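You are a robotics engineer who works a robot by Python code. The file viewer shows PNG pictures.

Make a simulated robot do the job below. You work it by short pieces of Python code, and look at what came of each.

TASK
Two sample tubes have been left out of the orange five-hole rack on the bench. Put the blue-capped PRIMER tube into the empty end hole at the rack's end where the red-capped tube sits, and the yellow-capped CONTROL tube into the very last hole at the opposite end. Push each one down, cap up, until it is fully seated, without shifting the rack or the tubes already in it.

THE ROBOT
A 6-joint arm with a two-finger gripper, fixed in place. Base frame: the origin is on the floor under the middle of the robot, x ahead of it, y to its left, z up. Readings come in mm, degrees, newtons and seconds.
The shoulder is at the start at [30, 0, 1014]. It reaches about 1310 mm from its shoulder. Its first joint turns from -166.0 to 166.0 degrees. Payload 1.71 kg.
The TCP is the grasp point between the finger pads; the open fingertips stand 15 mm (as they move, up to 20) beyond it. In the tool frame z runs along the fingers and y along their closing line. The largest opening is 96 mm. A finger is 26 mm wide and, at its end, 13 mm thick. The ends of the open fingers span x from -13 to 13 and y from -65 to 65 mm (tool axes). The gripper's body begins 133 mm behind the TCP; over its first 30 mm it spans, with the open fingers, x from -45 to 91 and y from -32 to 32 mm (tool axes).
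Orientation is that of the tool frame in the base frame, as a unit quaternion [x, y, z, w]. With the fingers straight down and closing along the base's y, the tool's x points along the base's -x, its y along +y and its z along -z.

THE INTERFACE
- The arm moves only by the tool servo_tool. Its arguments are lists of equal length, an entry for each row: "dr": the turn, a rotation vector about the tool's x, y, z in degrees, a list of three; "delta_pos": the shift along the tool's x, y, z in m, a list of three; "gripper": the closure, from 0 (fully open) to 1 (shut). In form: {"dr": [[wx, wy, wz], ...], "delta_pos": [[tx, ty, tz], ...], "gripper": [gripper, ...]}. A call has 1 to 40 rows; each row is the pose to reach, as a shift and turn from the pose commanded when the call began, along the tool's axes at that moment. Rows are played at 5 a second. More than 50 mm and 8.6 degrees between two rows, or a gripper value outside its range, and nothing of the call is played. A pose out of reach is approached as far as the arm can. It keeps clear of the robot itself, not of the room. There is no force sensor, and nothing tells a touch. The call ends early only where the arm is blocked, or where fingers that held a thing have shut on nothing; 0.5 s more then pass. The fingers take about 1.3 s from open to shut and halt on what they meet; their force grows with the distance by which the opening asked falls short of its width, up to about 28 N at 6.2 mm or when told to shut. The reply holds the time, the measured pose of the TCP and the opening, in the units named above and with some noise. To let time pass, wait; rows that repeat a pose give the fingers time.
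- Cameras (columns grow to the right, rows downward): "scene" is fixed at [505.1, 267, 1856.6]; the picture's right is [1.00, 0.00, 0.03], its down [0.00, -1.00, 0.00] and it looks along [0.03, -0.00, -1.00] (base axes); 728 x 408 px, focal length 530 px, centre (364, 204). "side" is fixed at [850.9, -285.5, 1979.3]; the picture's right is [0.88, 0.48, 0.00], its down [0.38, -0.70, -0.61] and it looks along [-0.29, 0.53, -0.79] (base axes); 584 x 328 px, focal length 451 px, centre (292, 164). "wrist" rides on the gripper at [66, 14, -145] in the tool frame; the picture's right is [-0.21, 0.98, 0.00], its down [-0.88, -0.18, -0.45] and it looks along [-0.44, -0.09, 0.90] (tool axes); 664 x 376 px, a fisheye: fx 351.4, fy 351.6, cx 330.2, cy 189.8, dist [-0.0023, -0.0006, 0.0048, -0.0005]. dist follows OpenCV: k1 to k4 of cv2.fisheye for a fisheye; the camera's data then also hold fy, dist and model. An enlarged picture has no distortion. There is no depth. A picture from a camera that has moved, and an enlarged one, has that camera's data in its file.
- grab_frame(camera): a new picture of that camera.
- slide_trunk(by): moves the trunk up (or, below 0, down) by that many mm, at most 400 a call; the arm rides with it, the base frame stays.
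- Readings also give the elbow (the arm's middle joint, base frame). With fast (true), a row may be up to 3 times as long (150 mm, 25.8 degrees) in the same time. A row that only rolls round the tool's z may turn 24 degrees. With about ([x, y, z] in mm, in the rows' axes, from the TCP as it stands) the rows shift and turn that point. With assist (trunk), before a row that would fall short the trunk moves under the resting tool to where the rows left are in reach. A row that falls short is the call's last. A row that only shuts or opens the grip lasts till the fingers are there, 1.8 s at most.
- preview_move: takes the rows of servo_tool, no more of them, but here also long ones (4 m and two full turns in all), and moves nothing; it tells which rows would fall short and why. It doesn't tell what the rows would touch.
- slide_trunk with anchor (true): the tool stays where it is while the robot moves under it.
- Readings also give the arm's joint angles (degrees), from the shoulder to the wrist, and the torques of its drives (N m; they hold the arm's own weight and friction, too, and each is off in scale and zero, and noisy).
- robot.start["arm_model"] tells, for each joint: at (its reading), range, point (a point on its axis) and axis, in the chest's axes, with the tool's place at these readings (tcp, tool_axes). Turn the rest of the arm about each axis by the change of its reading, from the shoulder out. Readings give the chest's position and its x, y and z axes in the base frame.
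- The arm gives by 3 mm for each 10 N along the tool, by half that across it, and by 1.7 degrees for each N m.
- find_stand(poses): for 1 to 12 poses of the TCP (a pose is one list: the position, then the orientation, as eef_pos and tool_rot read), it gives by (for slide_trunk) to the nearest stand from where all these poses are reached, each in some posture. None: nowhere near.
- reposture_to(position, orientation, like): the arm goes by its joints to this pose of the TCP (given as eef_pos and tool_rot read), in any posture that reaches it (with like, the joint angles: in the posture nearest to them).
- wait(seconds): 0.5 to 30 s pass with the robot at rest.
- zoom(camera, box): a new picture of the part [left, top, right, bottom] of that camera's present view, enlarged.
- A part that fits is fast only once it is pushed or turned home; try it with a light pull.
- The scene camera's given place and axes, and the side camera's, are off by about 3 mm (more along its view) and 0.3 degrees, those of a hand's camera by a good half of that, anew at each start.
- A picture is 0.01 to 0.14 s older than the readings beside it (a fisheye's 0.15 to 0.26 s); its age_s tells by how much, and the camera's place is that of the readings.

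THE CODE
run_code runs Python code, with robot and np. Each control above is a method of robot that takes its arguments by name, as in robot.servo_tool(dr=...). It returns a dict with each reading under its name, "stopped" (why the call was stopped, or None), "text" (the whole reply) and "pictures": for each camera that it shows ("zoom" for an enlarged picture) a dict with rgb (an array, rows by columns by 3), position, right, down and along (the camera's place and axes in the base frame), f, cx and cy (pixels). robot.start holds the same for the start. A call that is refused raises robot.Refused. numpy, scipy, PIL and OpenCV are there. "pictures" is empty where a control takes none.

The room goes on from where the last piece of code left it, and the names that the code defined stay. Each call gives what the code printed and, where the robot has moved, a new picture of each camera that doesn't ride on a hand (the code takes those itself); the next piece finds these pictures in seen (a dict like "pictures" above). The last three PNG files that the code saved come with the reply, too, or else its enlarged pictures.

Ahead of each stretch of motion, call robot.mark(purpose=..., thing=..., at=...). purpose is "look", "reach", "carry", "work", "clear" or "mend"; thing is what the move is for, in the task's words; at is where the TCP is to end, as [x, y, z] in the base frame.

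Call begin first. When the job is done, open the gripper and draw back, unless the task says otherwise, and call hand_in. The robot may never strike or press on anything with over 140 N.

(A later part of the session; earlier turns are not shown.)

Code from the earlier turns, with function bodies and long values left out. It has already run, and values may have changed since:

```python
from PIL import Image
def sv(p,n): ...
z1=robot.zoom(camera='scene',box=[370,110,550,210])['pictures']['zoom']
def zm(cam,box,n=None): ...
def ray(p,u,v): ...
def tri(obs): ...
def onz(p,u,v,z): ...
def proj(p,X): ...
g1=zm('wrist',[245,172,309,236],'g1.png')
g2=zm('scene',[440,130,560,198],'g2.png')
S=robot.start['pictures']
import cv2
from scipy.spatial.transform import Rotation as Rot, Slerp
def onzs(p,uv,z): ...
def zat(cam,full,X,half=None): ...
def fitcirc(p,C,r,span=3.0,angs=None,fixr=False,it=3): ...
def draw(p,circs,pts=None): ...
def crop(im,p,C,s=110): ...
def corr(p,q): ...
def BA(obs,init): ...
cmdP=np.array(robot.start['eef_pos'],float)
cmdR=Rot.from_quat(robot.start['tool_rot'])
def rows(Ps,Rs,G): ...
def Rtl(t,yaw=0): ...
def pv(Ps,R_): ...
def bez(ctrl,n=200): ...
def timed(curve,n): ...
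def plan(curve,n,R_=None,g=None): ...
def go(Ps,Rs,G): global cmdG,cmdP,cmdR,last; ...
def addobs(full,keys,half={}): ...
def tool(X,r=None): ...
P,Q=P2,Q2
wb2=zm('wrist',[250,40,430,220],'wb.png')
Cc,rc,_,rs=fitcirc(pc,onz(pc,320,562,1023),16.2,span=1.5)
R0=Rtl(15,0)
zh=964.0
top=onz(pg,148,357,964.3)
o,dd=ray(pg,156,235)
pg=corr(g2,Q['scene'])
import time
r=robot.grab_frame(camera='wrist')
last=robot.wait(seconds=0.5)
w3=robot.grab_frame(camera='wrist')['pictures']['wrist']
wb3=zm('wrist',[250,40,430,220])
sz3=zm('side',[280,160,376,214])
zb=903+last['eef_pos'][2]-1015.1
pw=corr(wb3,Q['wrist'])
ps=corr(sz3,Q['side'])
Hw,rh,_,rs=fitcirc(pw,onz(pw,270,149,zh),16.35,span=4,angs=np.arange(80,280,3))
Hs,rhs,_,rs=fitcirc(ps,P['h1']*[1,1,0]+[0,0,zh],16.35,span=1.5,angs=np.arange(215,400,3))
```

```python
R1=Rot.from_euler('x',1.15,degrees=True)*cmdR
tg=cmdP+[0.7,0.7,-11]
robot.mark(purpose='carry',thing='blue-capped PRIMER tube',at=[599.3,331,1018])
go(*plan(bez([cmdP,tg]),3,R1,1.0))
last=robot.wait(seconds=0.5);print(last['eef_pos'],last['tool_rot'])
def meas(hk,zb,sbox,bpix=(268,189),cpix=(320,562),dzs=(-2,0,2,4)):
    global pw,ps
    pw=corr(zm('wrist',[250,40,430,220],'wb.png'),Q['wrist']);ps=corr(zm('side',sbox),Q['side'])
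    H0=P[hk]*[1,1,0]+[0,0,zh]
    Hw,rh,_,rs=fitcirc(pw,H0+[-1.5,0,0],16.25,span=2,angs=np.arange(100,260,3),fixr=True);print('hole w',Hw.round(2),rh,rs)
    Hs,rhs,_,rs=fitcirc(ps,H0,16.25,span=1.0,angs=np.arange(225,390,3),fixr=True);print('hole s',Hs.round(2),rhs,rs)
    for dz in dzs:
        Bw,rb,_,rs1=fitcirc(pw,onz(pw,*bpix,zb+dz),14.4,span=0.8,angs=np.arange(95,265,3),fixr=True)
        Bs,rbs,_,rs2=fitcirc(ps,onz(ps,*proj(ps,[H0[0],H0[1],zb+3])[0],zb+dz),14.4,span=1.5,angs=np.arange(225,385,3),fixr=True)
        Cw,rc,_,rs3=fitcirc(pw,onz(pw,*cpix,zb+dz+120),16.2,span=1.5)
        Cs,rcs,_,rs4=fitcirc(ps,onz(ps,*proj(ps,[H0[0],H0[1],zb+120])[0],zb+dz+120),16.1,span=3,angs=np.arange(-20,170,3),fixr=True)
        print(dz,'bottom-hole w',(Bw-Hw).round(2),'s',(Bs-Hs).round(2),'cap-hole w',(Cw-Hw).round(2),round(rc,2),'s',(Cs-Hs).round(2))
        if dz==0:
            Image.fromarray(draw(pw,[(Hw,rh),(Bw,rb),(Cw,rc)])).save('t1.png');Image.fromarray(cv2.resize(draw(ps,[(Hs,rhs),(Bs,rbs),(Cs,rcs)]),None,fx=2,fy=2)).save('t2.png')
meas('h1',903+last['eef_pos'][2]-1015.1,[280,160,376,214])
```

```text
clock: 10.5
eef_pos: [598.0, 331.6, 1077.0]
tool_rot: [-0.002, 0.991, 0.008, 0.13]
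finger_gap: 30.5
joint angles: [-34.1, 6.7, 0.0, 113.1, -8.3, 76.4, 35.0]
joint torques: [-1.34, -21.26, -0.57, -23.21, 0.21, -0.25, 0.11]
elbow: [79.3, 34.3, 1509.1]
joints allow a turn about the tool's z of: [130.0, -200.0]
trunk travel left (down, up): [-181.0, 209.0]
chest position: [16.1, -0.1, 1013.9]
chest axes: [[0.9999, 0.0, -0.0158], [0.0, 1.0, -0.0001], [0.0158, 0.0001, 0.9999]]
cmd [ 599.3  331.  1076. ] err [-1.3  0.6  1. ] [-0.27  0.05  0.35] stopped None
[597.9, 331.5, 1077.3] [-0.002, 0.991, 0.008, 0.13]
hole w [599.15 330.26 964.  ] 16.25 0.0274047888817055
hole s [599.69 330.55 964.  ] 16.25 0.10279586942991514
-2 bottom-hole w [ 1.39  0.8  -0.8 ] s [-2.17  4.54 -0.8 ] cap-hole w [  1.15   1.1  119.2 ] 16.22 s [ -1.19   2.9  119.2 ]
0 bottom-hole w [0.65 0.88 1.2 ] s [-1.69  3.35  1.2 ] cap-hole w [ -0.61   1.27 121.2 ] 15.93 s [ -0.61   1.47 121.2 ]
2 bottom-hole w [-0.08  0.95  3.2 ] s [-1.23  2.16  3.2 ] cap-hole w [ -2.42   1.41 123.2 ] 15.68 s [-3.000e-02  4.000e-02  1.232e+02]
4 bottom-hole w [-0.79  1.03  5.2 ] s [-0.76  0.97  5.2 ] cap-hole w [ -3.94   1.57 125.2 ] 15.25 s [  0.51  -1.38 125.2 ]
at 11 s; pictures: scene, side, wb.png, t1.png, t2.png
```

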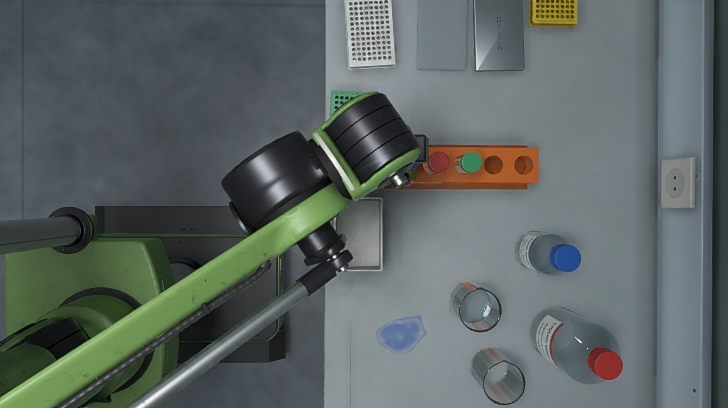

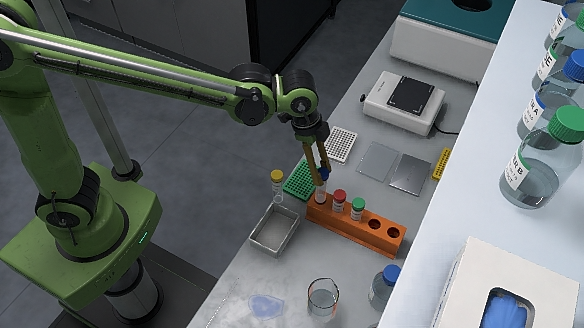

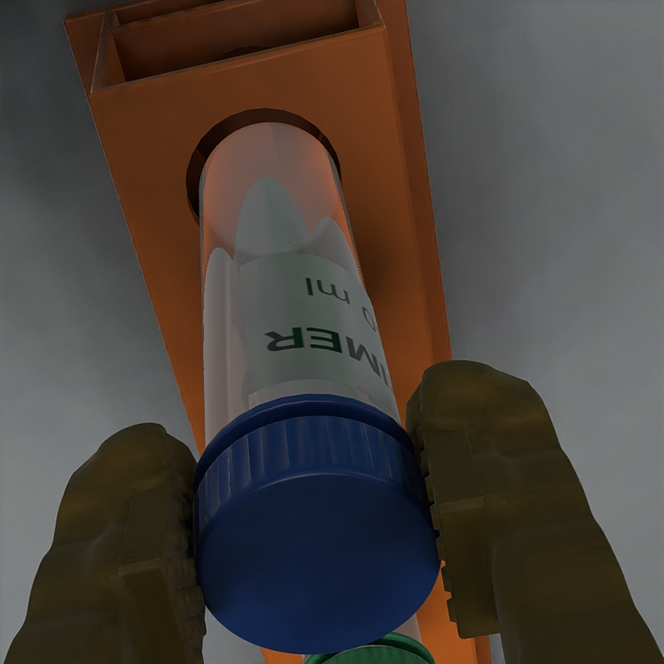

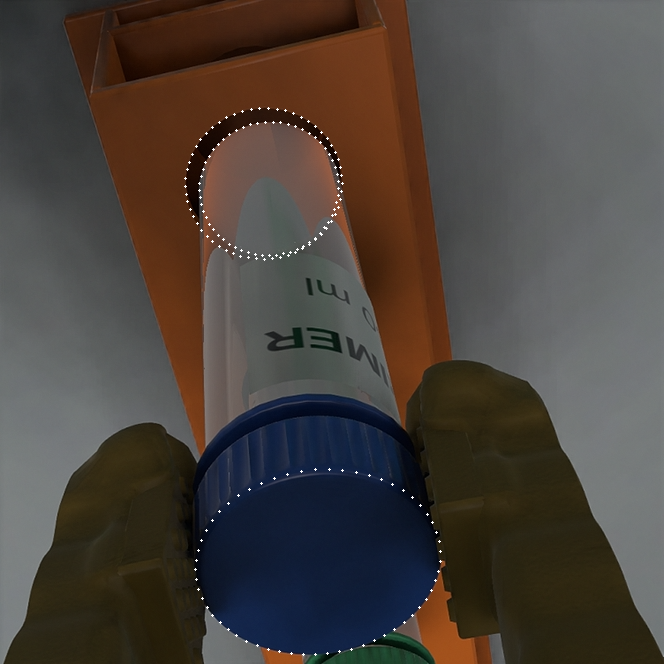

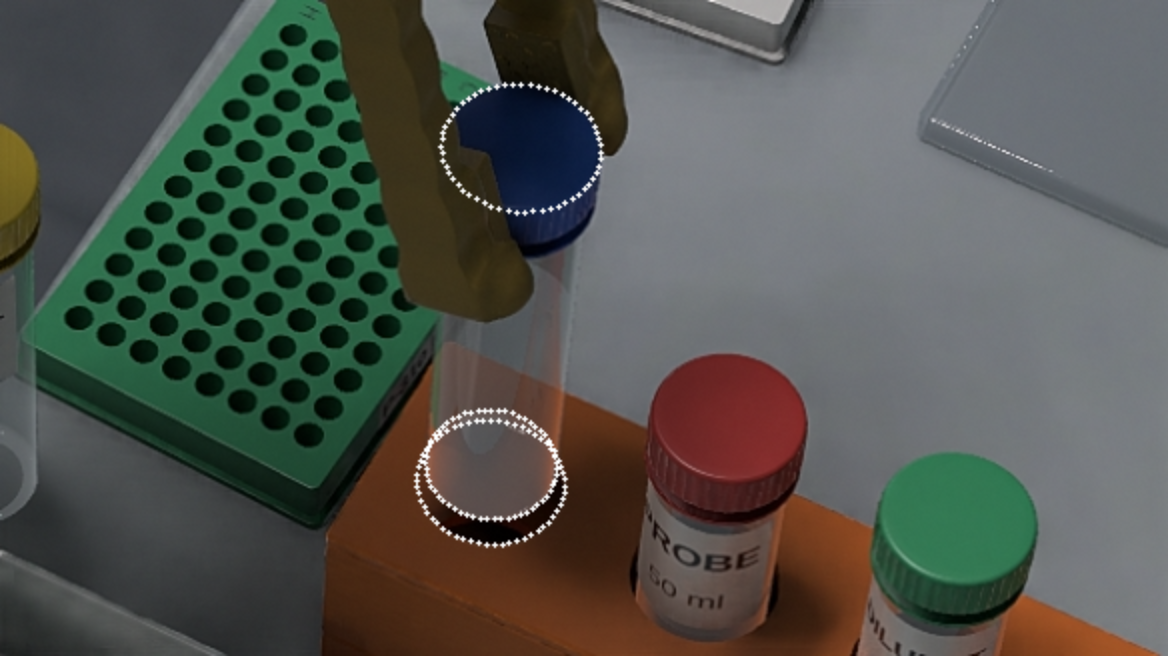

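```python
c0=cmdP.copy();off=np.array([0.5,-0.9,0])
Ps,u=timed(bez([c0+off,np.r_[(c0+off)[:2],1019.0]]),11)
robot.mark(purpose='carry',thing='blue-capped PRIMER tube',at=Ps[-1].tolist())
go(Ps,[cmdR]*len(Ps),[1.0]*len(Ps))
zm('wrist',[250,40,430,220],'wb.png');zm('side',[280,170,376,224],'sz.png')
```

```text
clock: 13.3
eef_pos: [598.8, 330.2, 1020.8]
tool_rot: [-0.002, 0.991, 0.008, 0.13]
finger_gap: 30.5
joint angles: [-33.9, 9.9, 0.0, 120.4, -8.2, 76.3, 34.8]
joint torques: [-1.17, -21.92, -1.27, -22.65, 0.25, -0.32, 0.12]
elbow: [100.1, 50.6, 1507.3]
joints allow a turn about the tool's z of: [130.0, -200.0]
trunk travel left (down, up): [-181.0, 209.0]
chest position: [16.0, -0.1, 1014.0]
chest axes: [[0.9999, 0.0, -0.0157], [0.0, 1.0, 0.0], [0.0157, 0.0, 0.9999]]
cmd [ 599.8  330.1 1019. ] err [-1.   0.1  1.8] [-0.27  0.05  0.35] stopped None
at 13 s; pictures: scene, side, wb.png, sz.png
```

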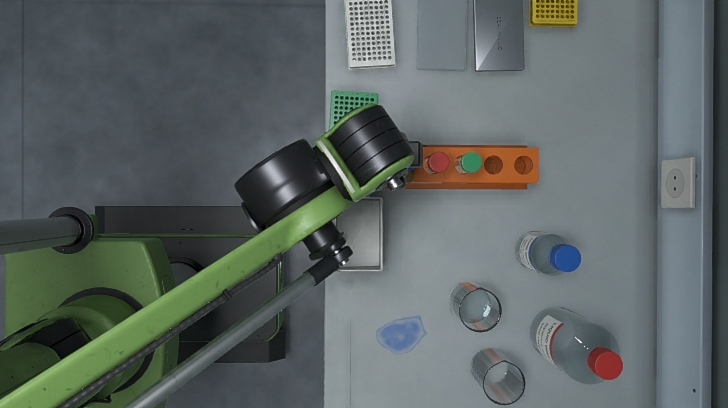

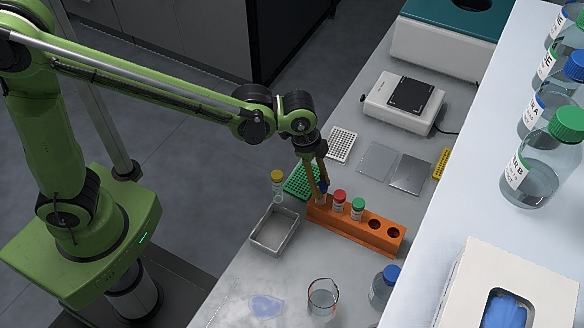

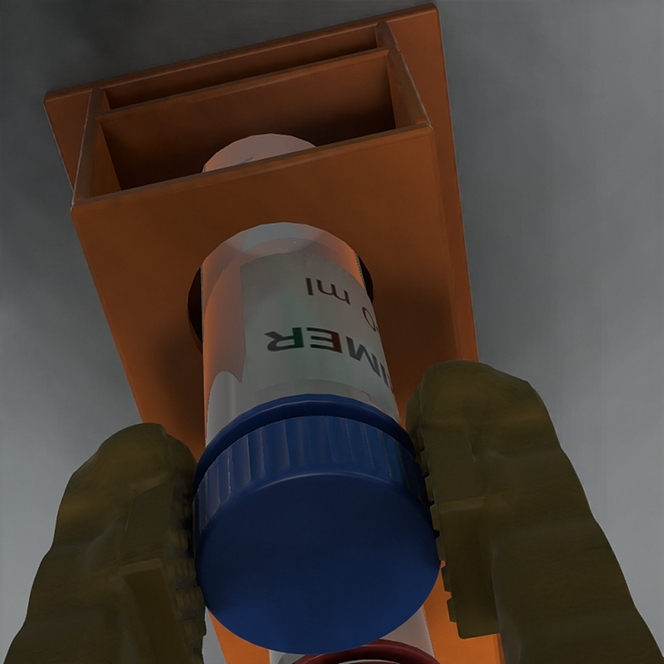

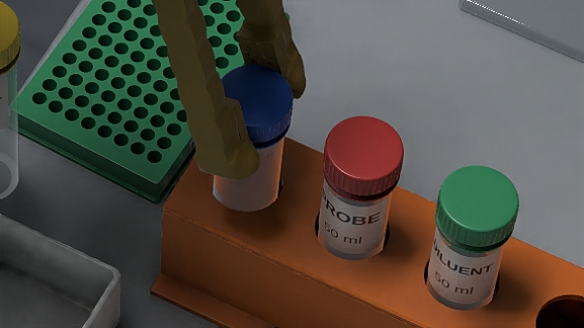

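```python
tg=cmdP+[0.2,0,-5.0]
robot.mark(purpose='work',thing='blue-capped PRIMER tube',at=tg.tolist())
go(*plan(bez([cmdP,tg]),3,cmdR,1.0))
wz=zm('wrist',[250,40,430,220],'wb.png');s4=zm('side',[280,170,376,224],'sz.png')
ps=corr(s4,Q['side'])
print(fitcirc(ps,[599.7,330.5,1026.9],16.1,span=3,angs=np.arange(-20,170,3),fixr=True)[0],fitcirc(ps,P['red'],16.1,span=1.5,angs=np.arange(-20,170,3),fixr=True)[0],fitcirc(ps,P['green'],16.1,span=1.5,angs=np.arange(-20,170,3),fixr=True)[0])
```

```text
clock: 14.1
eef_pos: [598.7, 330.1, 1018.2]
tool_rot: [0.0, 0.991, 0.007, 0.133]
finger_gap: 30.5
joint angles: [-34.0, 10.1, 0.0, 120.8, -8.4, 76.2, 34.9]
joint torques: [-1.25, -21.66, -0.85, -17.92, 0.6, 0.47, 0.02]
elbow: [101.6, 47.6, 1507.4]
joints allow a turn about the tool's z of: [130.0, -200.0]
trunk travel left (down, up): [-181.0, 209.0]
chest position: [15.8, -0.2, 1014.1]
chest axes: [[0.9999, 0.0, -0.0154], [0.0, 1.0, 0.0001], [0.0154, -0.0001, 0.9999]]
cmd [ 600.   330.1 1014. ] err [-1.3  0.   4.2] [-0.35 -0.29  0.1 ] stopped None
[ 600.02344015  330.50122056 1026.9       ] [ 651.61736727  330.47021796 1026.89041478] [ 703.31750773  330.48124953 1026.91555372]
at 14 s; pictures: scene, side, wb.png, sz.png
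```

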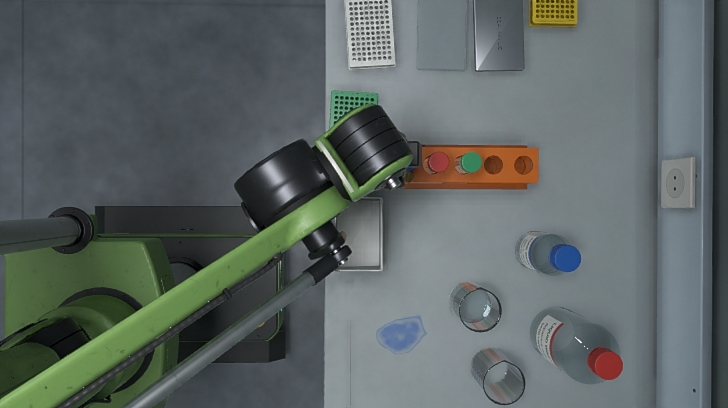

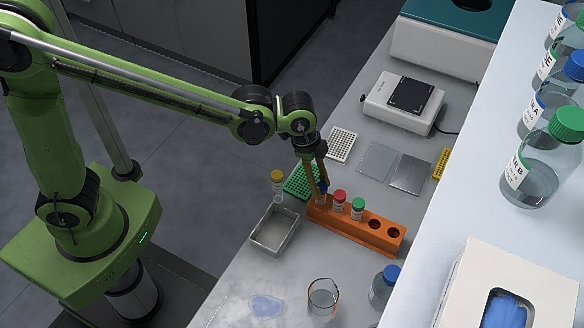

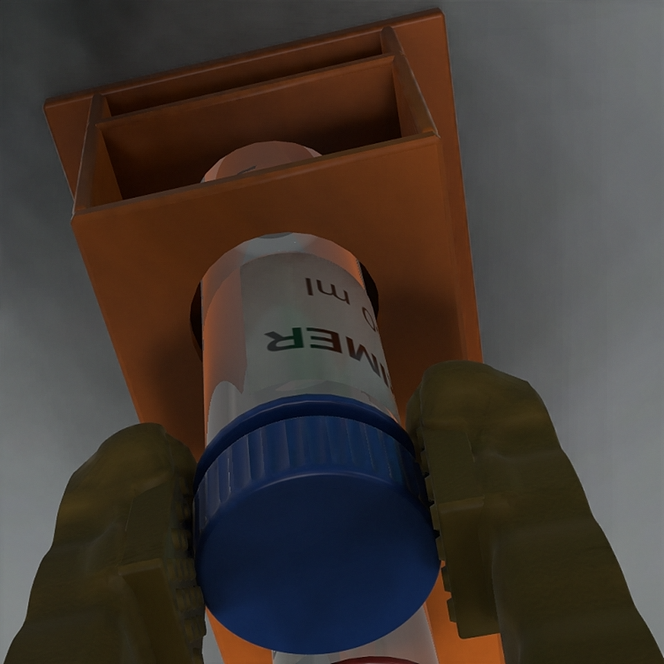

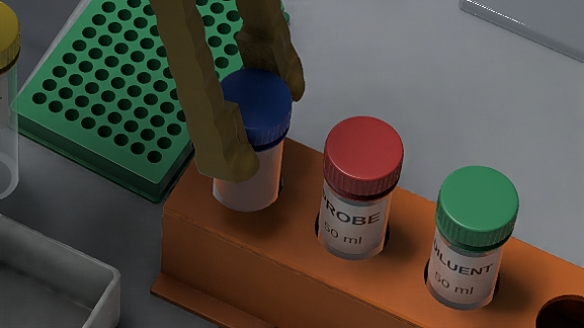

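```python
gy=np.array([480.0,310.5,1013.0]);prey=gy+[0,0,46]
robot.mark(purpose='clear',thing='blue-capped PRIMER tube',at=cmdP.tolist())
go([cmdP],[cmdR],[0.36])
pl=plan(bez([cmdP,cmdP+[-5,0,70],prey+[25,3,35],prey]),10,R0,0.36)
t=robot.preview_move(**rows(*pl))['text'];print(t,pl[0].round(0))
if t.startswith('every') and last['finger_gap']>55:
    robot.mark(purpose='reach',thing='yellow-capped CONTROL tube',at=gy.tolist())
    go(*pl)
    last=robot.wait(seconds=0.5);print(last['eef_pos'],last['tool_rot'])
    w5=robot.grab_frame(camera='wrist')['pictures']['wrist'];sv(w5,'w.png')
    new=addobs(w5,['yel'])
    wy=zm('wrist',[260,25,400,165],'wb.png')
```

```text
clock: 15.1
eef_pos: [599.9, 329.1, 1015.8]
tool_rot: [0.0, 0.991, 0.008, 0.132]
finger_gap: 61.5
joint angles: [-33.9, 10.1, 0.0, 121.1, -8.3, 76.1, 35.1]
joint torques: [-2.26, -20.85, -0.57, -21.59, 0.2, -0.17, 0.05]
elbow: [105.1, 47.4, 1504.7]
joints allow a turn about the tool's z of: [130.0, -200.0]
trunk travel left (down, up): [-181.0, 209.0]
chest position: [16.0, -0.1, 1013.9]
chest axes: [[0.9999, 0.0, -0.0156], [0.0, 1.0, -0.0001], [0.0156, 0.0001, 0.9999]]
cmd [ 600.   330.1 1014. ] err [-0.1 -1.   1.8] [-0.24 -0.18  0.12] stopped None
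every row is in reach [[ 600.  330. 1018.]
 [ 597.  330. 1029.]
 [ 590.  329. 1046.]
 [ 575.  326. 1062.]
 [ 554.  322. 1074.]
 [ 530.  318. 1079.]
 [ 507.  315. 1076.]
 [ 491.  312. 1069.]
 [ 482.  311. 1062.]
 [ 480.  310. 1059.]]
clock: 17.5
eef_pos: [478.9, 310.0, 1061.0]
tool_rot: [0.0, 0.991, 0.0, 0.133]
finger_gap: 61.5
joint angles: [-40.5, -4.4, 0.0, 115.9, -10.7, 77.8, 41.6]
joint torques: [-0.7, -13.06, -0.26, -22.91, 0.18, -0.09, 0.07]
elbow: [0.7, -24.4, 1513.1]
joints allow a turn about the tool's z of: [130.0, -210.0]
trunk travel left (down, up): [-181.0, 209.0]
chest position: [15.8, -0.1, 1014.0]
chest axes: [[0.9999, 0.0, -0.0155], [0.0, 1.0, 0.0], [0.0155, 0.0, 0.9999]]
cmd [ 480.   310.5 1059. ] err [-1.1 -0.5  2. ] [ 0.   -0.29  0.  ] stopped None
[479.2, 310.1, 1061.1] [0.0, 0.991, 0.0, 0.131]
yel [ 477.25  310.77 1023.  ] 16.14 0.11 [ 375.9  323.2 1184.8]
at 18 s; pictures: scene, side, w.png, t.png, wb.png
```

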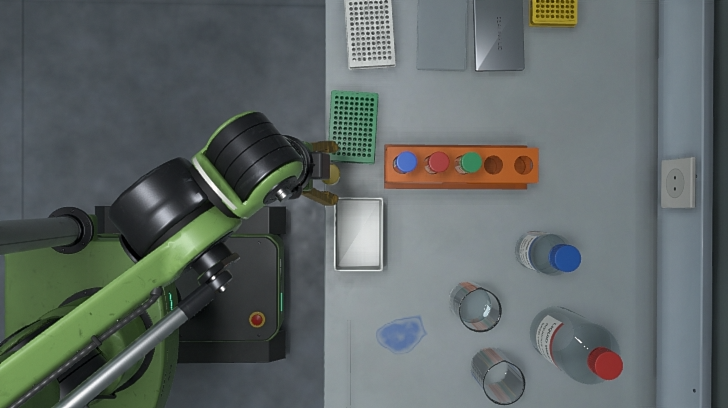

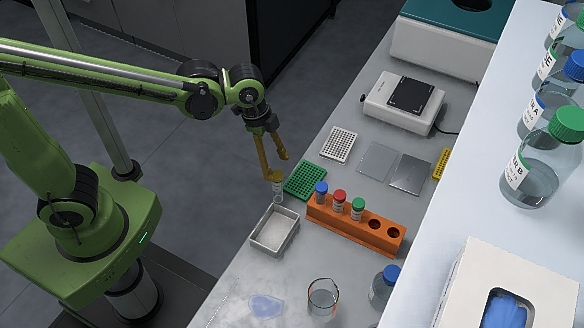

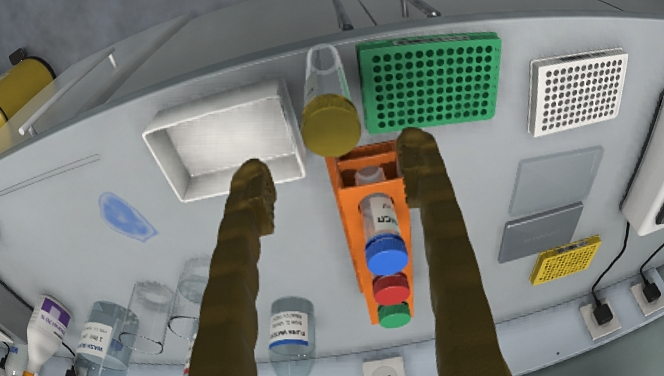

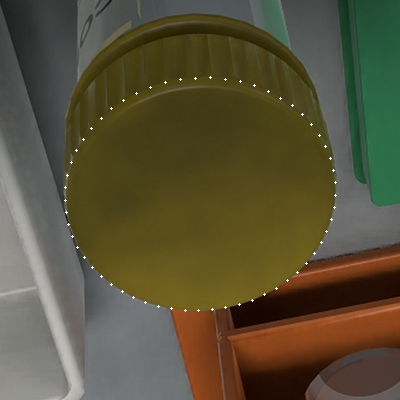

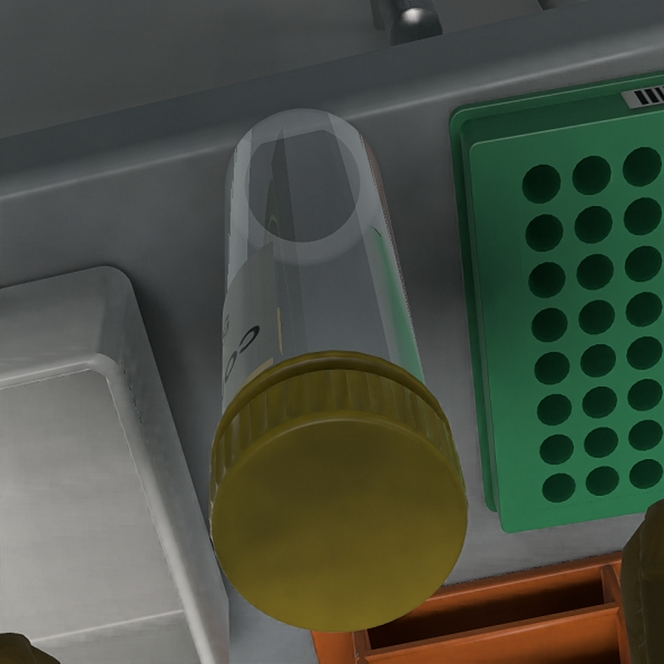

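```python
def M(p): return np.array([p['right'],p['down'],p['along']]).T
pb=corr(wb2,Q['wrist']);held=M(pb).T@(Cc-pb['position'])
py=corr(wy,Q['wrist'])
Cy,ry,_,rs=fitcirc(py,[477.3,310.8,1023],16.2,span=1.5)
Cy2=py['position']+(Cy-py['position'])*16.22/ry
sh=Cy2-(py['position']+M(py)@held);print(Cy,ry,Cy2,'shift',sh,'cmd',cmdP+sh)
print('base',fitcirc(py,onz(py,304,186,903),10.8,span=1.5)[:2])
s5=zm('scene',[270,138,390,210],'s5.png');s6=zm('side',[235,135,345,215],'s6.png')
```

```text
[ 477.31275893  310.7911586  1023.        ] 16.084543583793195 [ 478.16552299  310.69827341 1021.64415036] shift [ -0.85422022   0.46302997 -47.22759382] cmd [ 479.14577978  310.96302997 1011.77240618]
base (array([478.24237141, 310.56858439, 903.        ]), np.float64(10.685679158738303))
at 18 s; pictures: s5.png, s6.png
```

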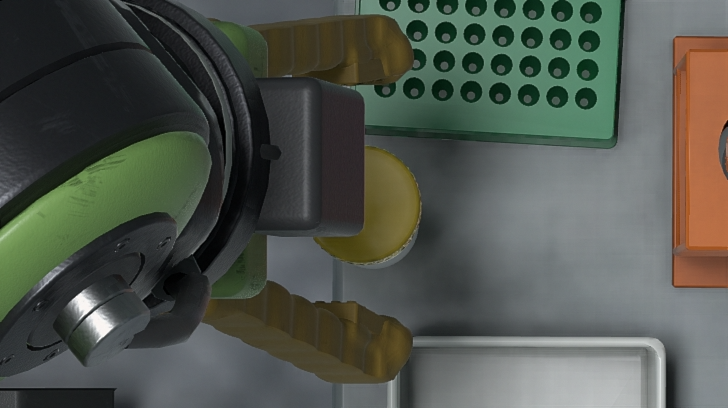

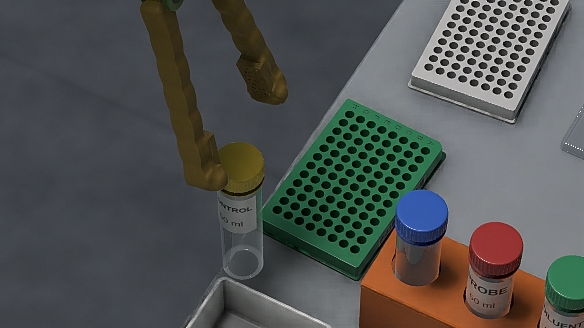

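```python
gy=np.array([479.0,310.7,1012.3])
robot.mark(purpose='reach',thing='yellow-capped CONTROL tube',at=gy.tolist())
Ps,Rs,G=plan(bez([cmdP,gy+[0,0,20],gy]),6,R0,0.48)
go(list(Ps)+[gy],Rs+[R0],list(G)+[1.0])
zg=last['eef_pos'][2]
wy2=zm('wrist',[250,40,430,220],'wb.png');s6=zm('side',[235,150,331,204],'s6.png')
```

```text
clock: 20.2
eef_pos: [477.7, 310.2, 1012.7]
tool_rot: [-0.001, 0.991, 0.001, 0.131]
finger_gap: 31.1
joint angles: [-40.4, -1.1, 0.0, 122.8, -10.4, 77.8, 41.4]
joint torques: [-2.28, -15.52, -1.88, -20.91, 0.09, -0.24, 0.04]
elbow: [23.6, -3.7, 1513.1]
joints allow a turn about the tool's z of: [130.0, -210.0]
trunk travel left (down, up): [-181.0, 209.0]
chest position: [15.9, -0.1, 1014.0]
chest axes: [[0.9999, 0.0, -0.0156], [0.0, 1.0, 0.0], [0.0156, 0.0, 0.9999]]
cmd [ 479.   310.7 1012.3] err [-1.3 -0.5  0.4] [ 0.1  -0.06  0.13] stopped None
at 20 s; pictures: scene, side, wb.png, s6.png
```

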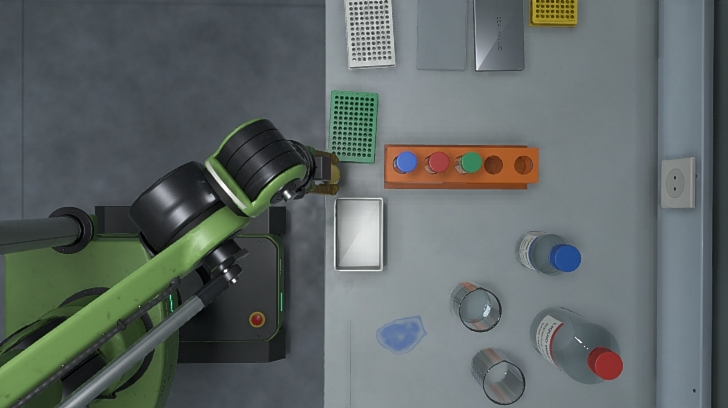

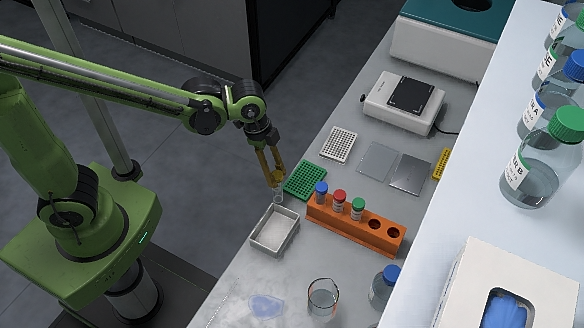

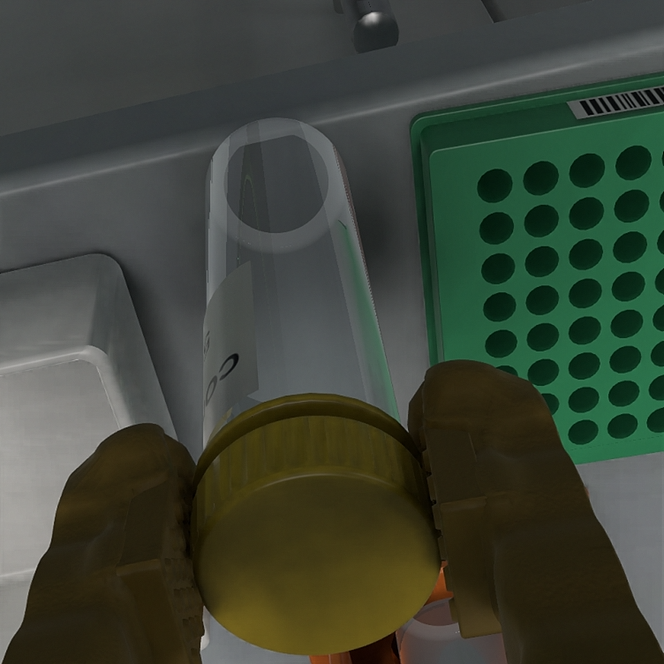

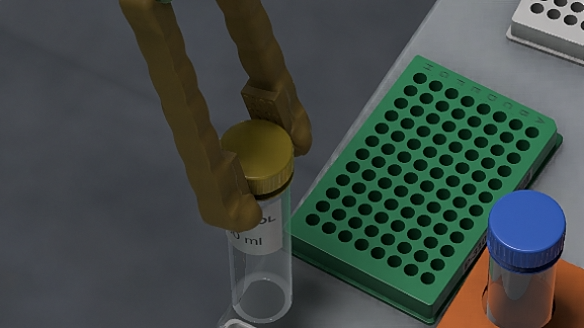

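```python
hov=np.array([807.0,330.6,1085.0])
cur=bez([cmdP,cmdP+[0,0,130],[500,313,1215],[660,326,1160],[805,330.6,1215],hov],400)
pl=plan(cur,20,R0,1.0)
print(pl[0].round(0))
m=(cur[:,0]>565)&(cur[:,0]<738);cl=(cur[m,2]-110-1027).min();print('clear',cl)
t=robot.preview_move(**rows(*pl))['text'];print(t)
if t.startswith('every') and cl>18:
    robot.mark(purpose='carry',thing='yellow-capped CONTROL tube',at=[807,330.6,1016])
    go(*pl)
    last=robot.wait(seconds=0.5);print(last['eef_pos'],last['tool_rot'])
    meas('h5',903+last['eef_pos'][2]-zg,[340,190,436,244],bpix=(276,185),cpix=(318,563))
```

```text
[[ 479.  311. 1015.]
 [ 479.  311. 1024.]
 [ 479.  311. 1039.]
 [ 481.  311. 1059.]
 [ 484.  311. 1084.]
 [ 493.  312. 1112.]
 [ 510.  313. 1139.]
 [ 539.  316. 1159.]
 [ 574.  318. 1171.]
 [ 612.  320. 1177.]
 [ 650.  323. 1178.]
 [ 687.  325. 1176.]
 [ 722.  327. 1171.]
 [ 754.  328. 1162.]
 [ 779.  330. 1148.]
 [ 796.  330. 1130.]
 [ 804.  330. 1111.]
 [ 806.  331. 1097.]
 [ 807.  331. 1088.]
 [ 807.  331. 1085.]]
clear 30.81401827978607
every row is in reach
clock: 24.7
eef_pos: [805.9, 331.1, 1086.7]
tool_rot: [-0.001, 0.991, 0.001, 0.131]
finger_gap: 30.3
joint angles: [-25.6, 26.1, 0.0, 105.1, -7.0, 75.6, 26.4]
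joint torques: [-1.42, -33.28, -0.73, -24.46, 0.33, -0.16, 0.06]
elbow: [226.6, 93.5, 1461.4]
joints allow a turn about the tool's z of: [140.0, -190.0]
trunk travel left (down, up): [-181.0, 209.0]
chest position: [16.1, -0.1, 1014.0]
chest axes: [[0.9999, 0.0, -0.0157], [0.0, 1.0, -0.0001], [0.0157, 0.0001, 0.9999]]
cmd [ 807.   330.6 1085. ] err [-1.1  0.5  1.7] [ 0.1  -0.06  0.13] stopped None
[806.0, 331.0, 1086.7] [-0.001, 0.991, 0.001, 0.131]
hole w [807.46 329.56 964.  ] 16.25 0.029900068121671453
hole s [806.77 330.71 964.  ] 16.25 0.0807801940059214
-2 bottom-hole w [ 0.32  0.42 11.  ] s [-1.55  3.23 11.  ] cap-hole w [ -0.45   1.04 131.  ] 15.69 s [ -1.26   1.67 131.  ]
0 bottom-hole w [-0.4   0.54 13.  ] s [-1.47  2.02 13.  ] cap-hole w [ -2.25   1.27 133.  ] 15.42 s [ -1.11   0.14 133.  ]
2 bottom-hole w [-1.13  0.61 15.  ] s [-1.4   0.83 15.  ] cap-hole w [ -4.29   1.43 135.  ] 15.33 s [ -1.09  -1.29 135.  ]
4 bottom-hole w [-1.86  0.71 17.  ] s [-1.34 -0.39 17.  ] cap-hole w [ -6.21   1.61 137.  ] 15.16 s [ -1.    -2.75 137.  ]
at 25 s; pictures: scene, side, wb.png, t1.png, t2.png
```

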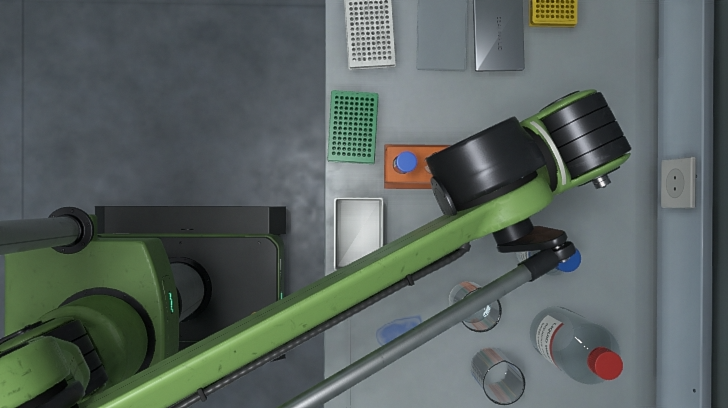

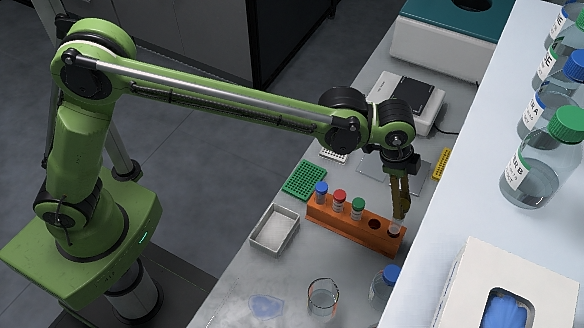

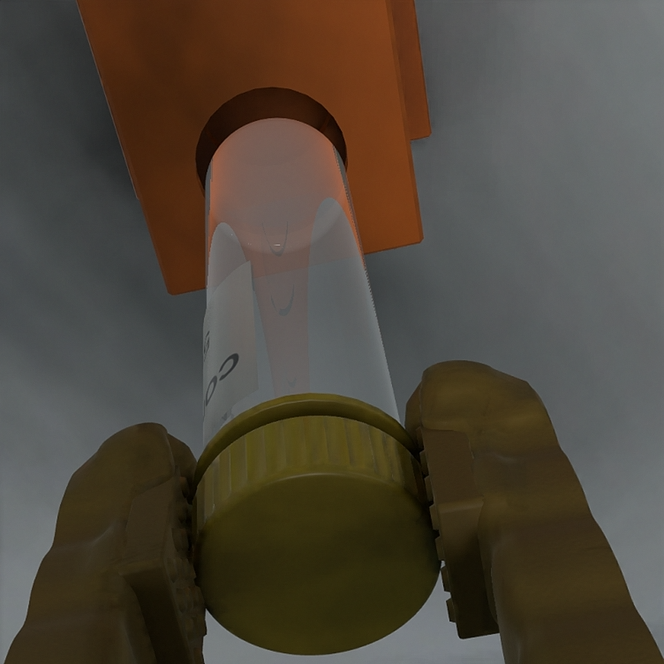

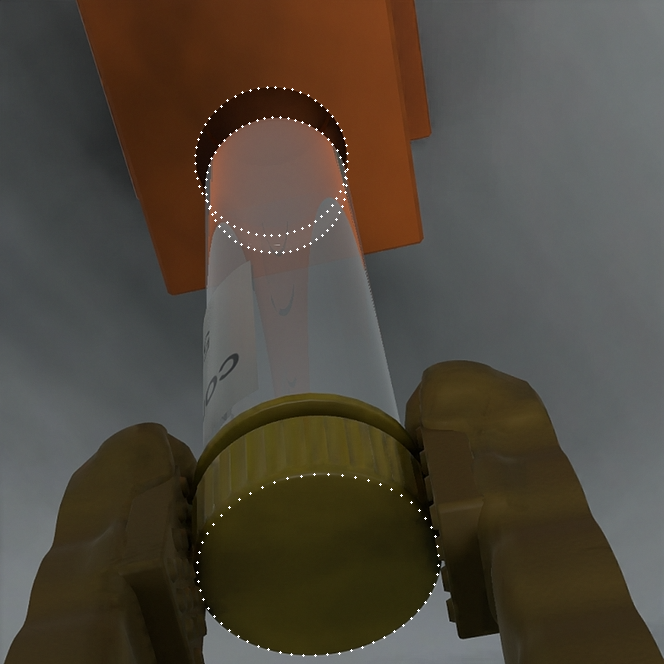

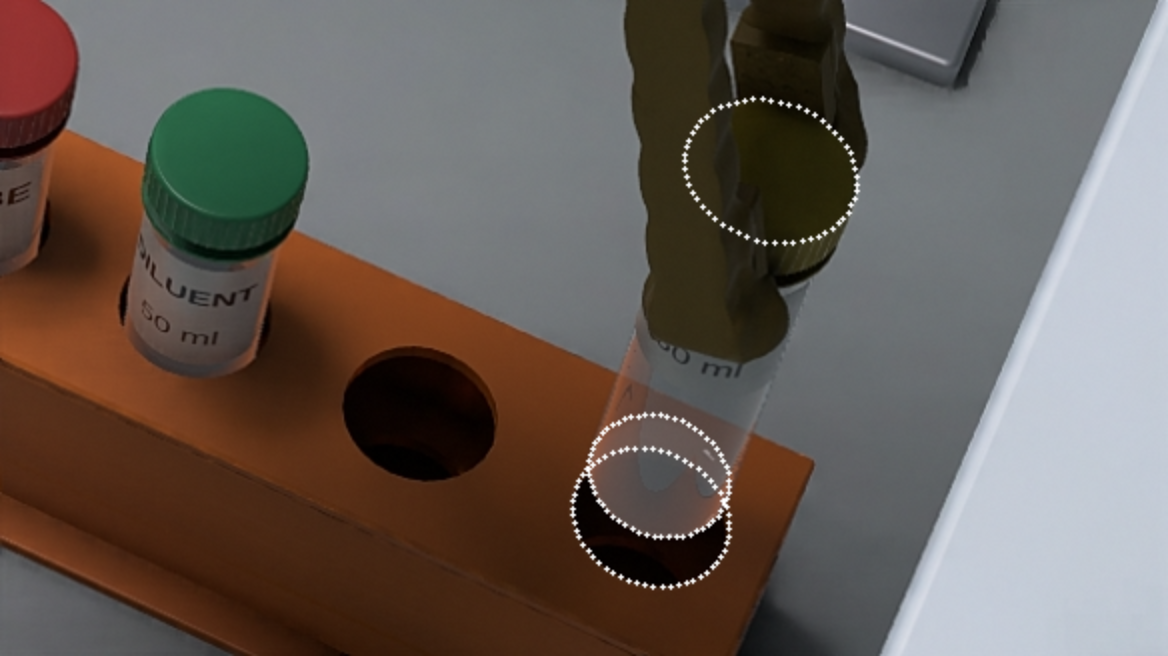

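```python
c0=cmdP.copy();off=np.array([1.2,-0.7,0])
Ps,u=timed(bez([c0+off,np.r_[(c0+off)[:2],1018.0]]),13)
robot.mark(purpose='carry',thing='yellow-capped CONTROL tube',at=Ps[-1].tolist())
go(Ps,[cmdR]*len(Ps),[1.0]*len(Ps))
zm('wrist',[250,40,430,220],'wb.png');zm('side',[335,190,431,244],'sz.png')
```

```text
clock: 28.2
eef_pos: [806.6, 329.6, 1020.2]
tool_rot: [-0.002, 0.991, 0.001, 0.131]
finger_gap: 30.3
joint angles: [-25.4, 28.7, 0.0, 112.5, -6.9, 75.6, 26.3]
joint torques: [-2.77, -34.15, -1.31, -23.37, 0.16, -0.36, 0.2]
elbow: [248.0, 101.1, 1450.9]
joints allow a turn about the tool's z of: [140.0, -190.0]
trunk travel left (down, up): [-181.0, 209.0]
chest position: [16.0, -0.1, 1014.0]
chest axes: [[0.9999, 0.0, -0.0157], [0.0, 1.0, -0.0001], [0.0157, 0.0001, 0.9999]]
cmd [ 808.2  329.9 1018. ] err [-1.6 -0.3  2.2] [ 0.08 -0.06  0.24] stopped None
at 28 s; pictures: scene, side, wb.png, sz.png
```

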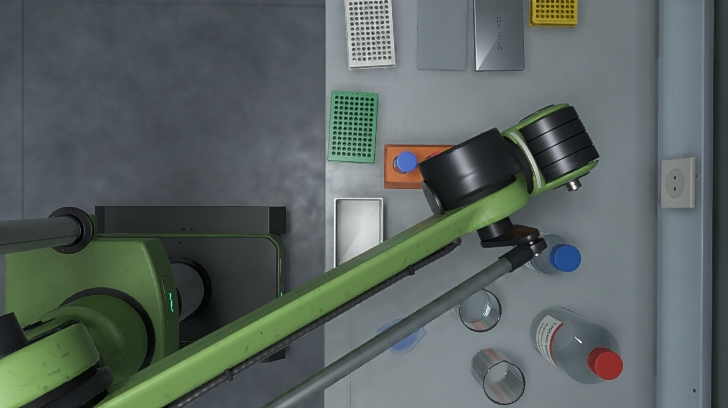

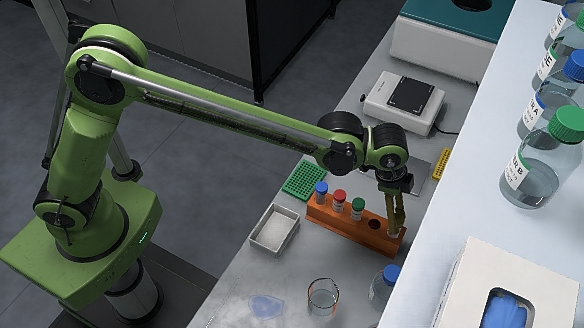

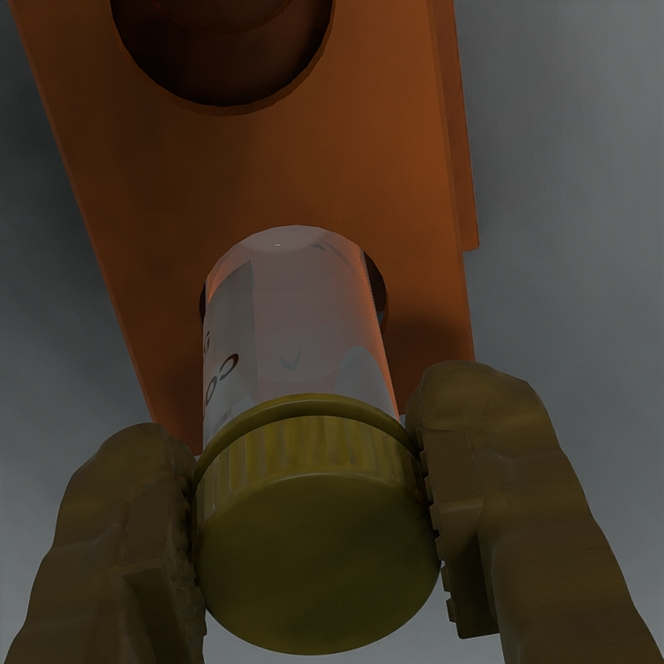

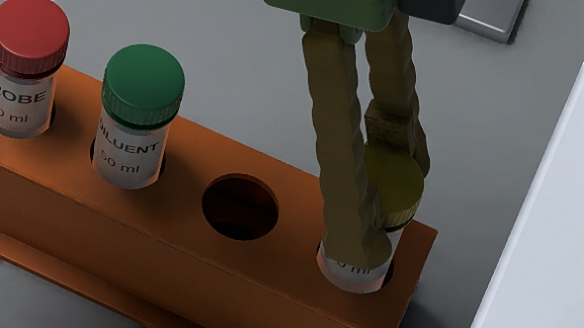

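```python
tg=cmdP+[0.3,0.5,-5.5]
robot.mark(purpose='work',thing='yellow-capped CONTROL tube',at=tg.tolist())
go(*plan(bez([cmdP,tg]),3,cmdR,1.0))
wz=zm('wrist',[250,40,430,220],'wb.png');s4=zm('side',[335,190,431,244],'sz.png')
ps=corr(s4,Q['side'])
print(fitcirc(ps,[806.8,330.6,1026.9],16.1,span=3,angs=np.arange(-20,110,3),fixr=True)[0],fitcirc(ps,P['green'],16.1,span=1.5,angs=np.arange(-20,110,3),fixr=True)[0])
```

```text
clock: 29.0
eef_pos: [806.6, 329.8, 1017.8]
tool_rot: [-0.001, 0.991, 0.0, 0.132]
finger_gap: 30.3
joint angles: [-25.5, 28.9, 0.0, 112.9, -7.1, 75.6, 26.4]
joint torques: [-3.31, -32.14, -0.31, -19.27, 0.76, 0.04, 0.2]
elbow: [248.0, 102.8, 1450.8]
joints allow a turn about the tool's z of: [140.0, -190.0]
trunk travel left (down, up): [-181.0, 209.0]
chest position: [15.8, -0.3, 1014.1]
chest axes: [[0.9999, 0.0, -0.0154], [0.0, 1.0, 0.0001], [0.0154, -0.0001, 0.9999]]
cmd [ 808.5  330.4 1012.5] err [-1.9 -0.6  5.3] [-0.01 -0.17  0.11] stopped None
[ 805.93902552  330.59068219 1026.9       ] [ 703.43176498  330.47141882 1026.91555372]
at 29 s; pictures: scene, side, wb.png, sz.png
```

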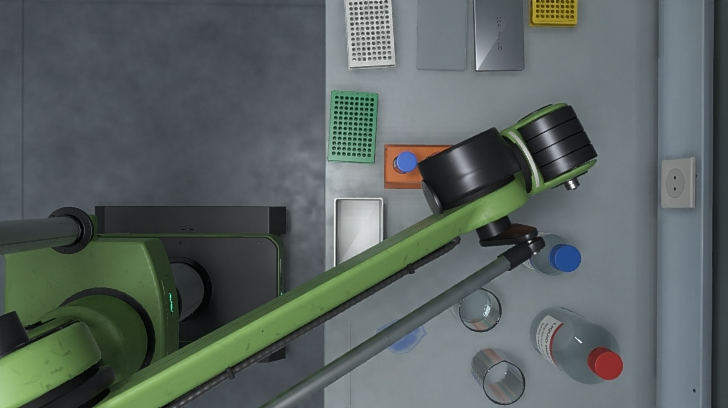

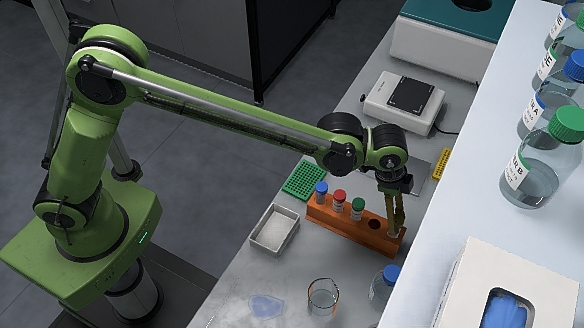

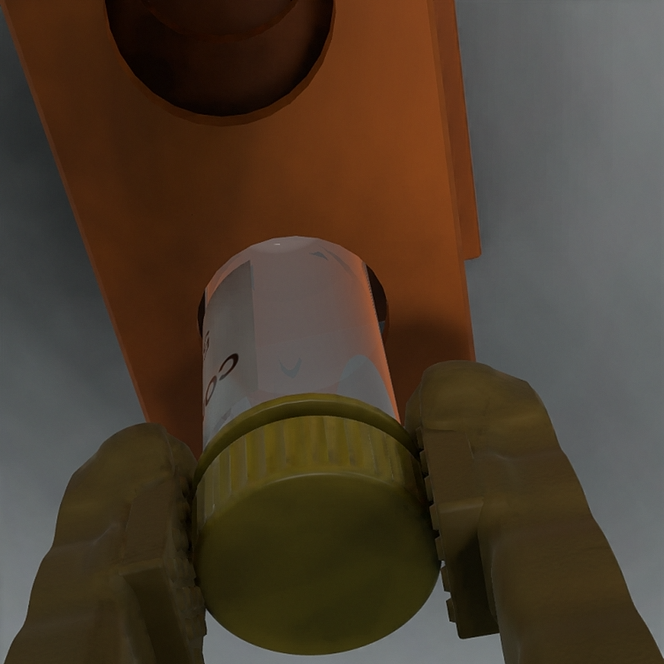

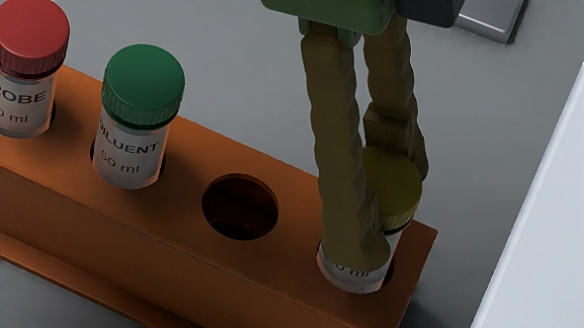

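```python
end=np.array([560,315,1170.])
robot.mark(purpose='clear',thing='yellow-capped CONTROL tube',at=end.tolist())
go([cmdP],[cmdR],[0.36])
pl=plan(bez([cmdP,cmdP+[-12,0,90],[720,326,1150],end]),12,R0,0.0)
t=robot.preview_move(**rows(*pl))['text'];print(t)
if t.startswith('every') and last['finger_gap']>55:
    go(*pl)
    za=zm('scene',[370,110,550,210],'za.png');zb_=zm('side',[295,175,420,260],'zb.png')
    for k,X in (('blue',[599.8,330.5,1026.9]),('red',P['red']),('green',P['green']),('yellow',[806.8,330.6,1026.9])):
        oo=[]
        for cam in ('scene','side'):
            p=corr(zat(cam,S[cam],np.array(X)),Q[cam]);C,r,_,rs=fitcirc(p,X,16.1,span=2);oo.append((p,*proj(p,C)[0]))
        print(k,*tri(oo))
    Image.fromarray(np.vstack([z1['rgb'],za['rgb'],np.abs(z1['rgb'].astype(int)-za['rgb']).clip(0,255)]).astype('uint8')).save('diff.png')
```

```text
clock: 30.0
eef_pos: [808.4, 331.1, 1015.5]
tool_rot: [-0.001, 0.991, -0.001, 0.131]
finger_gap: 61.1
joint angles: [-25.5, 29.1, 0.0, 113.1, -7.1, 75.6, 26.3]
joint torques: [-1.36, -32.99, -0.84, -22.81, 0.3, -0.24, 0.02]
elbow: [249.2, 104.0, 1451.6]
joints allow a turn about the tool's z of: [140.0, -190.0]
trunk travel left (down, up): [-181.0, 209.0]
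chest position: [16.1, -0.1, 1014.0]
chest axes: [[0.9999, 0.0, -0.0158], [0.0, 1.0, -0.0001], [0.0158, 0.0001, 0.9999]]
cmd [ 808.5  330.4 1012.5] err [-0.1  0.7  3. ] [-0.13 -0.06  0.1 ] stopped None
every row is in reach
clock: 32.9
eef_pos: [557.2, 316.3, 1171.5]
tool_rot: [-0.001, 0.991, 0.0, 0.133]
finger_gap: 95.3
joint angles: [-35.7, -1.3, 0.0, 101.4, -9.6, 76.9, 36.7]
joint torques: [-0.71, -17.19, -0.31, -24.24, 0.16, -0.19, 0.01]
elbow: [21.1, -6.7, 1512.1]
joints allow a turn about the tool's z of: [130.0, -200.0]
trunk travel left (down, up): [-181.0, 209.0]
chest position: [16.0, -0.1, 1014.0]
chest axes: [[0.9999, 0.0, -0.0157], [0.0, 1.0, -0.0001], [0.0157, 0.0001, 0.9999]]
cmd [ 560.  315. 1170.] err [-2.8  1.3  1.5] [-0.01 -0.29  0.11] stopped None
blue [ 599.8  330.1 1027.1] [0.7, 0.7]
red [ 651.5  330.7 1027. ] [0.0, 0.0]
green [ 703.3  330.5 1027.2] [0.0, 0.0]
yellow [ 805.8  330.1 1027. ] [0.1, 0.1]
at 33 s; pictures: scene, side, za.png, zb.png, diff.png
```

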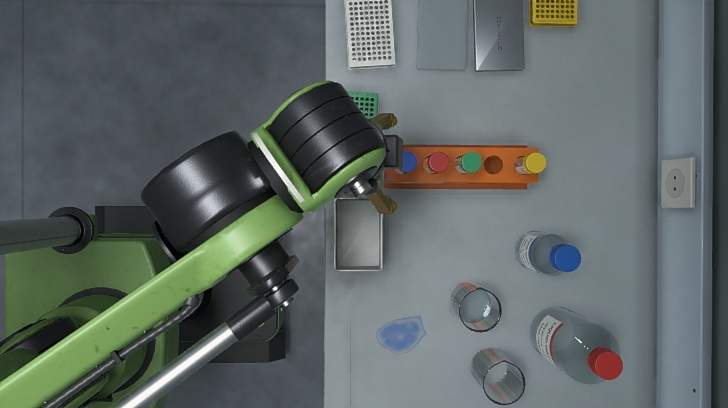

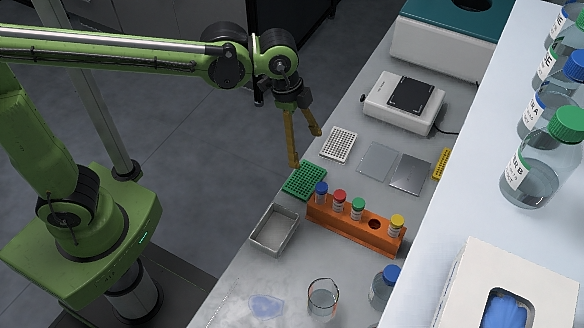

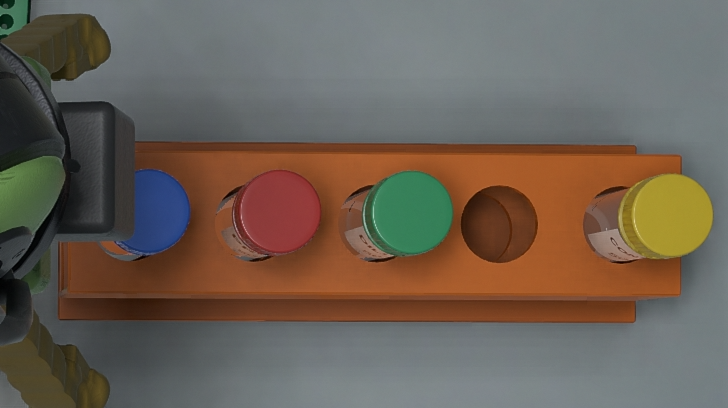

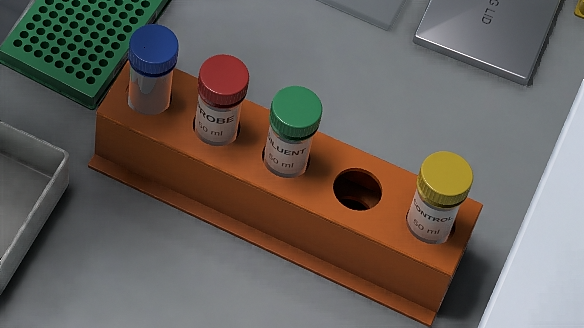

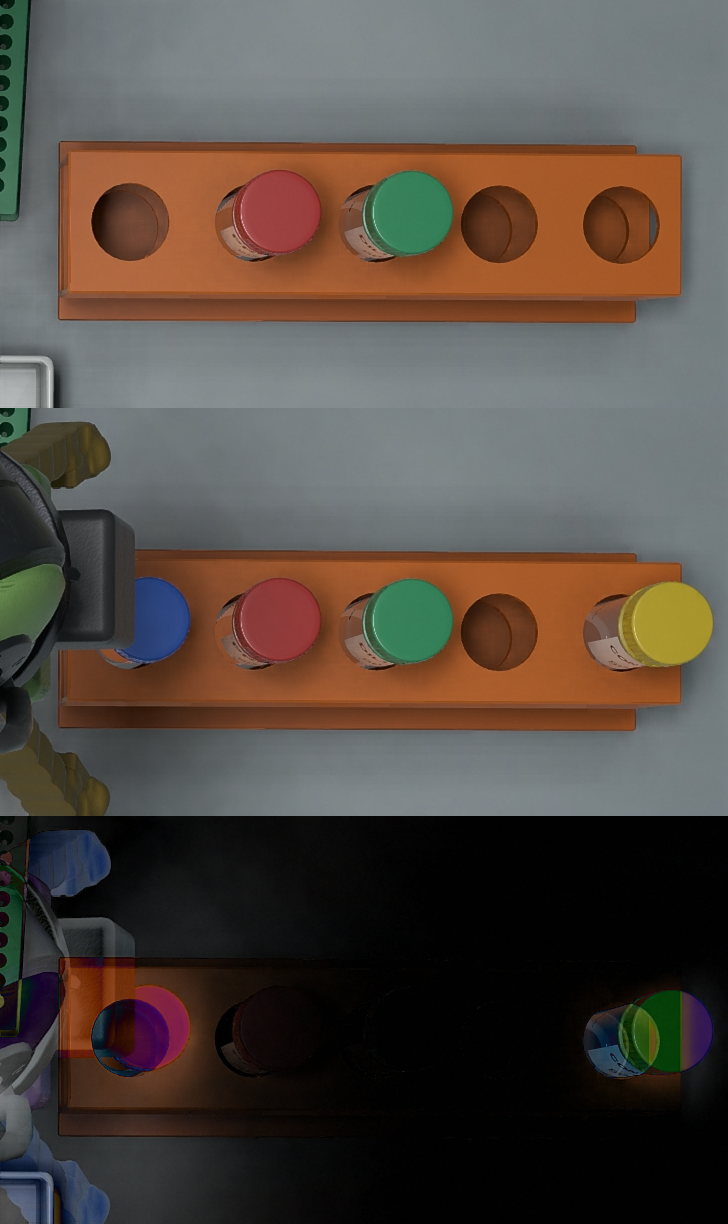

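Request:
hand_in()

```text
Handed in.
```

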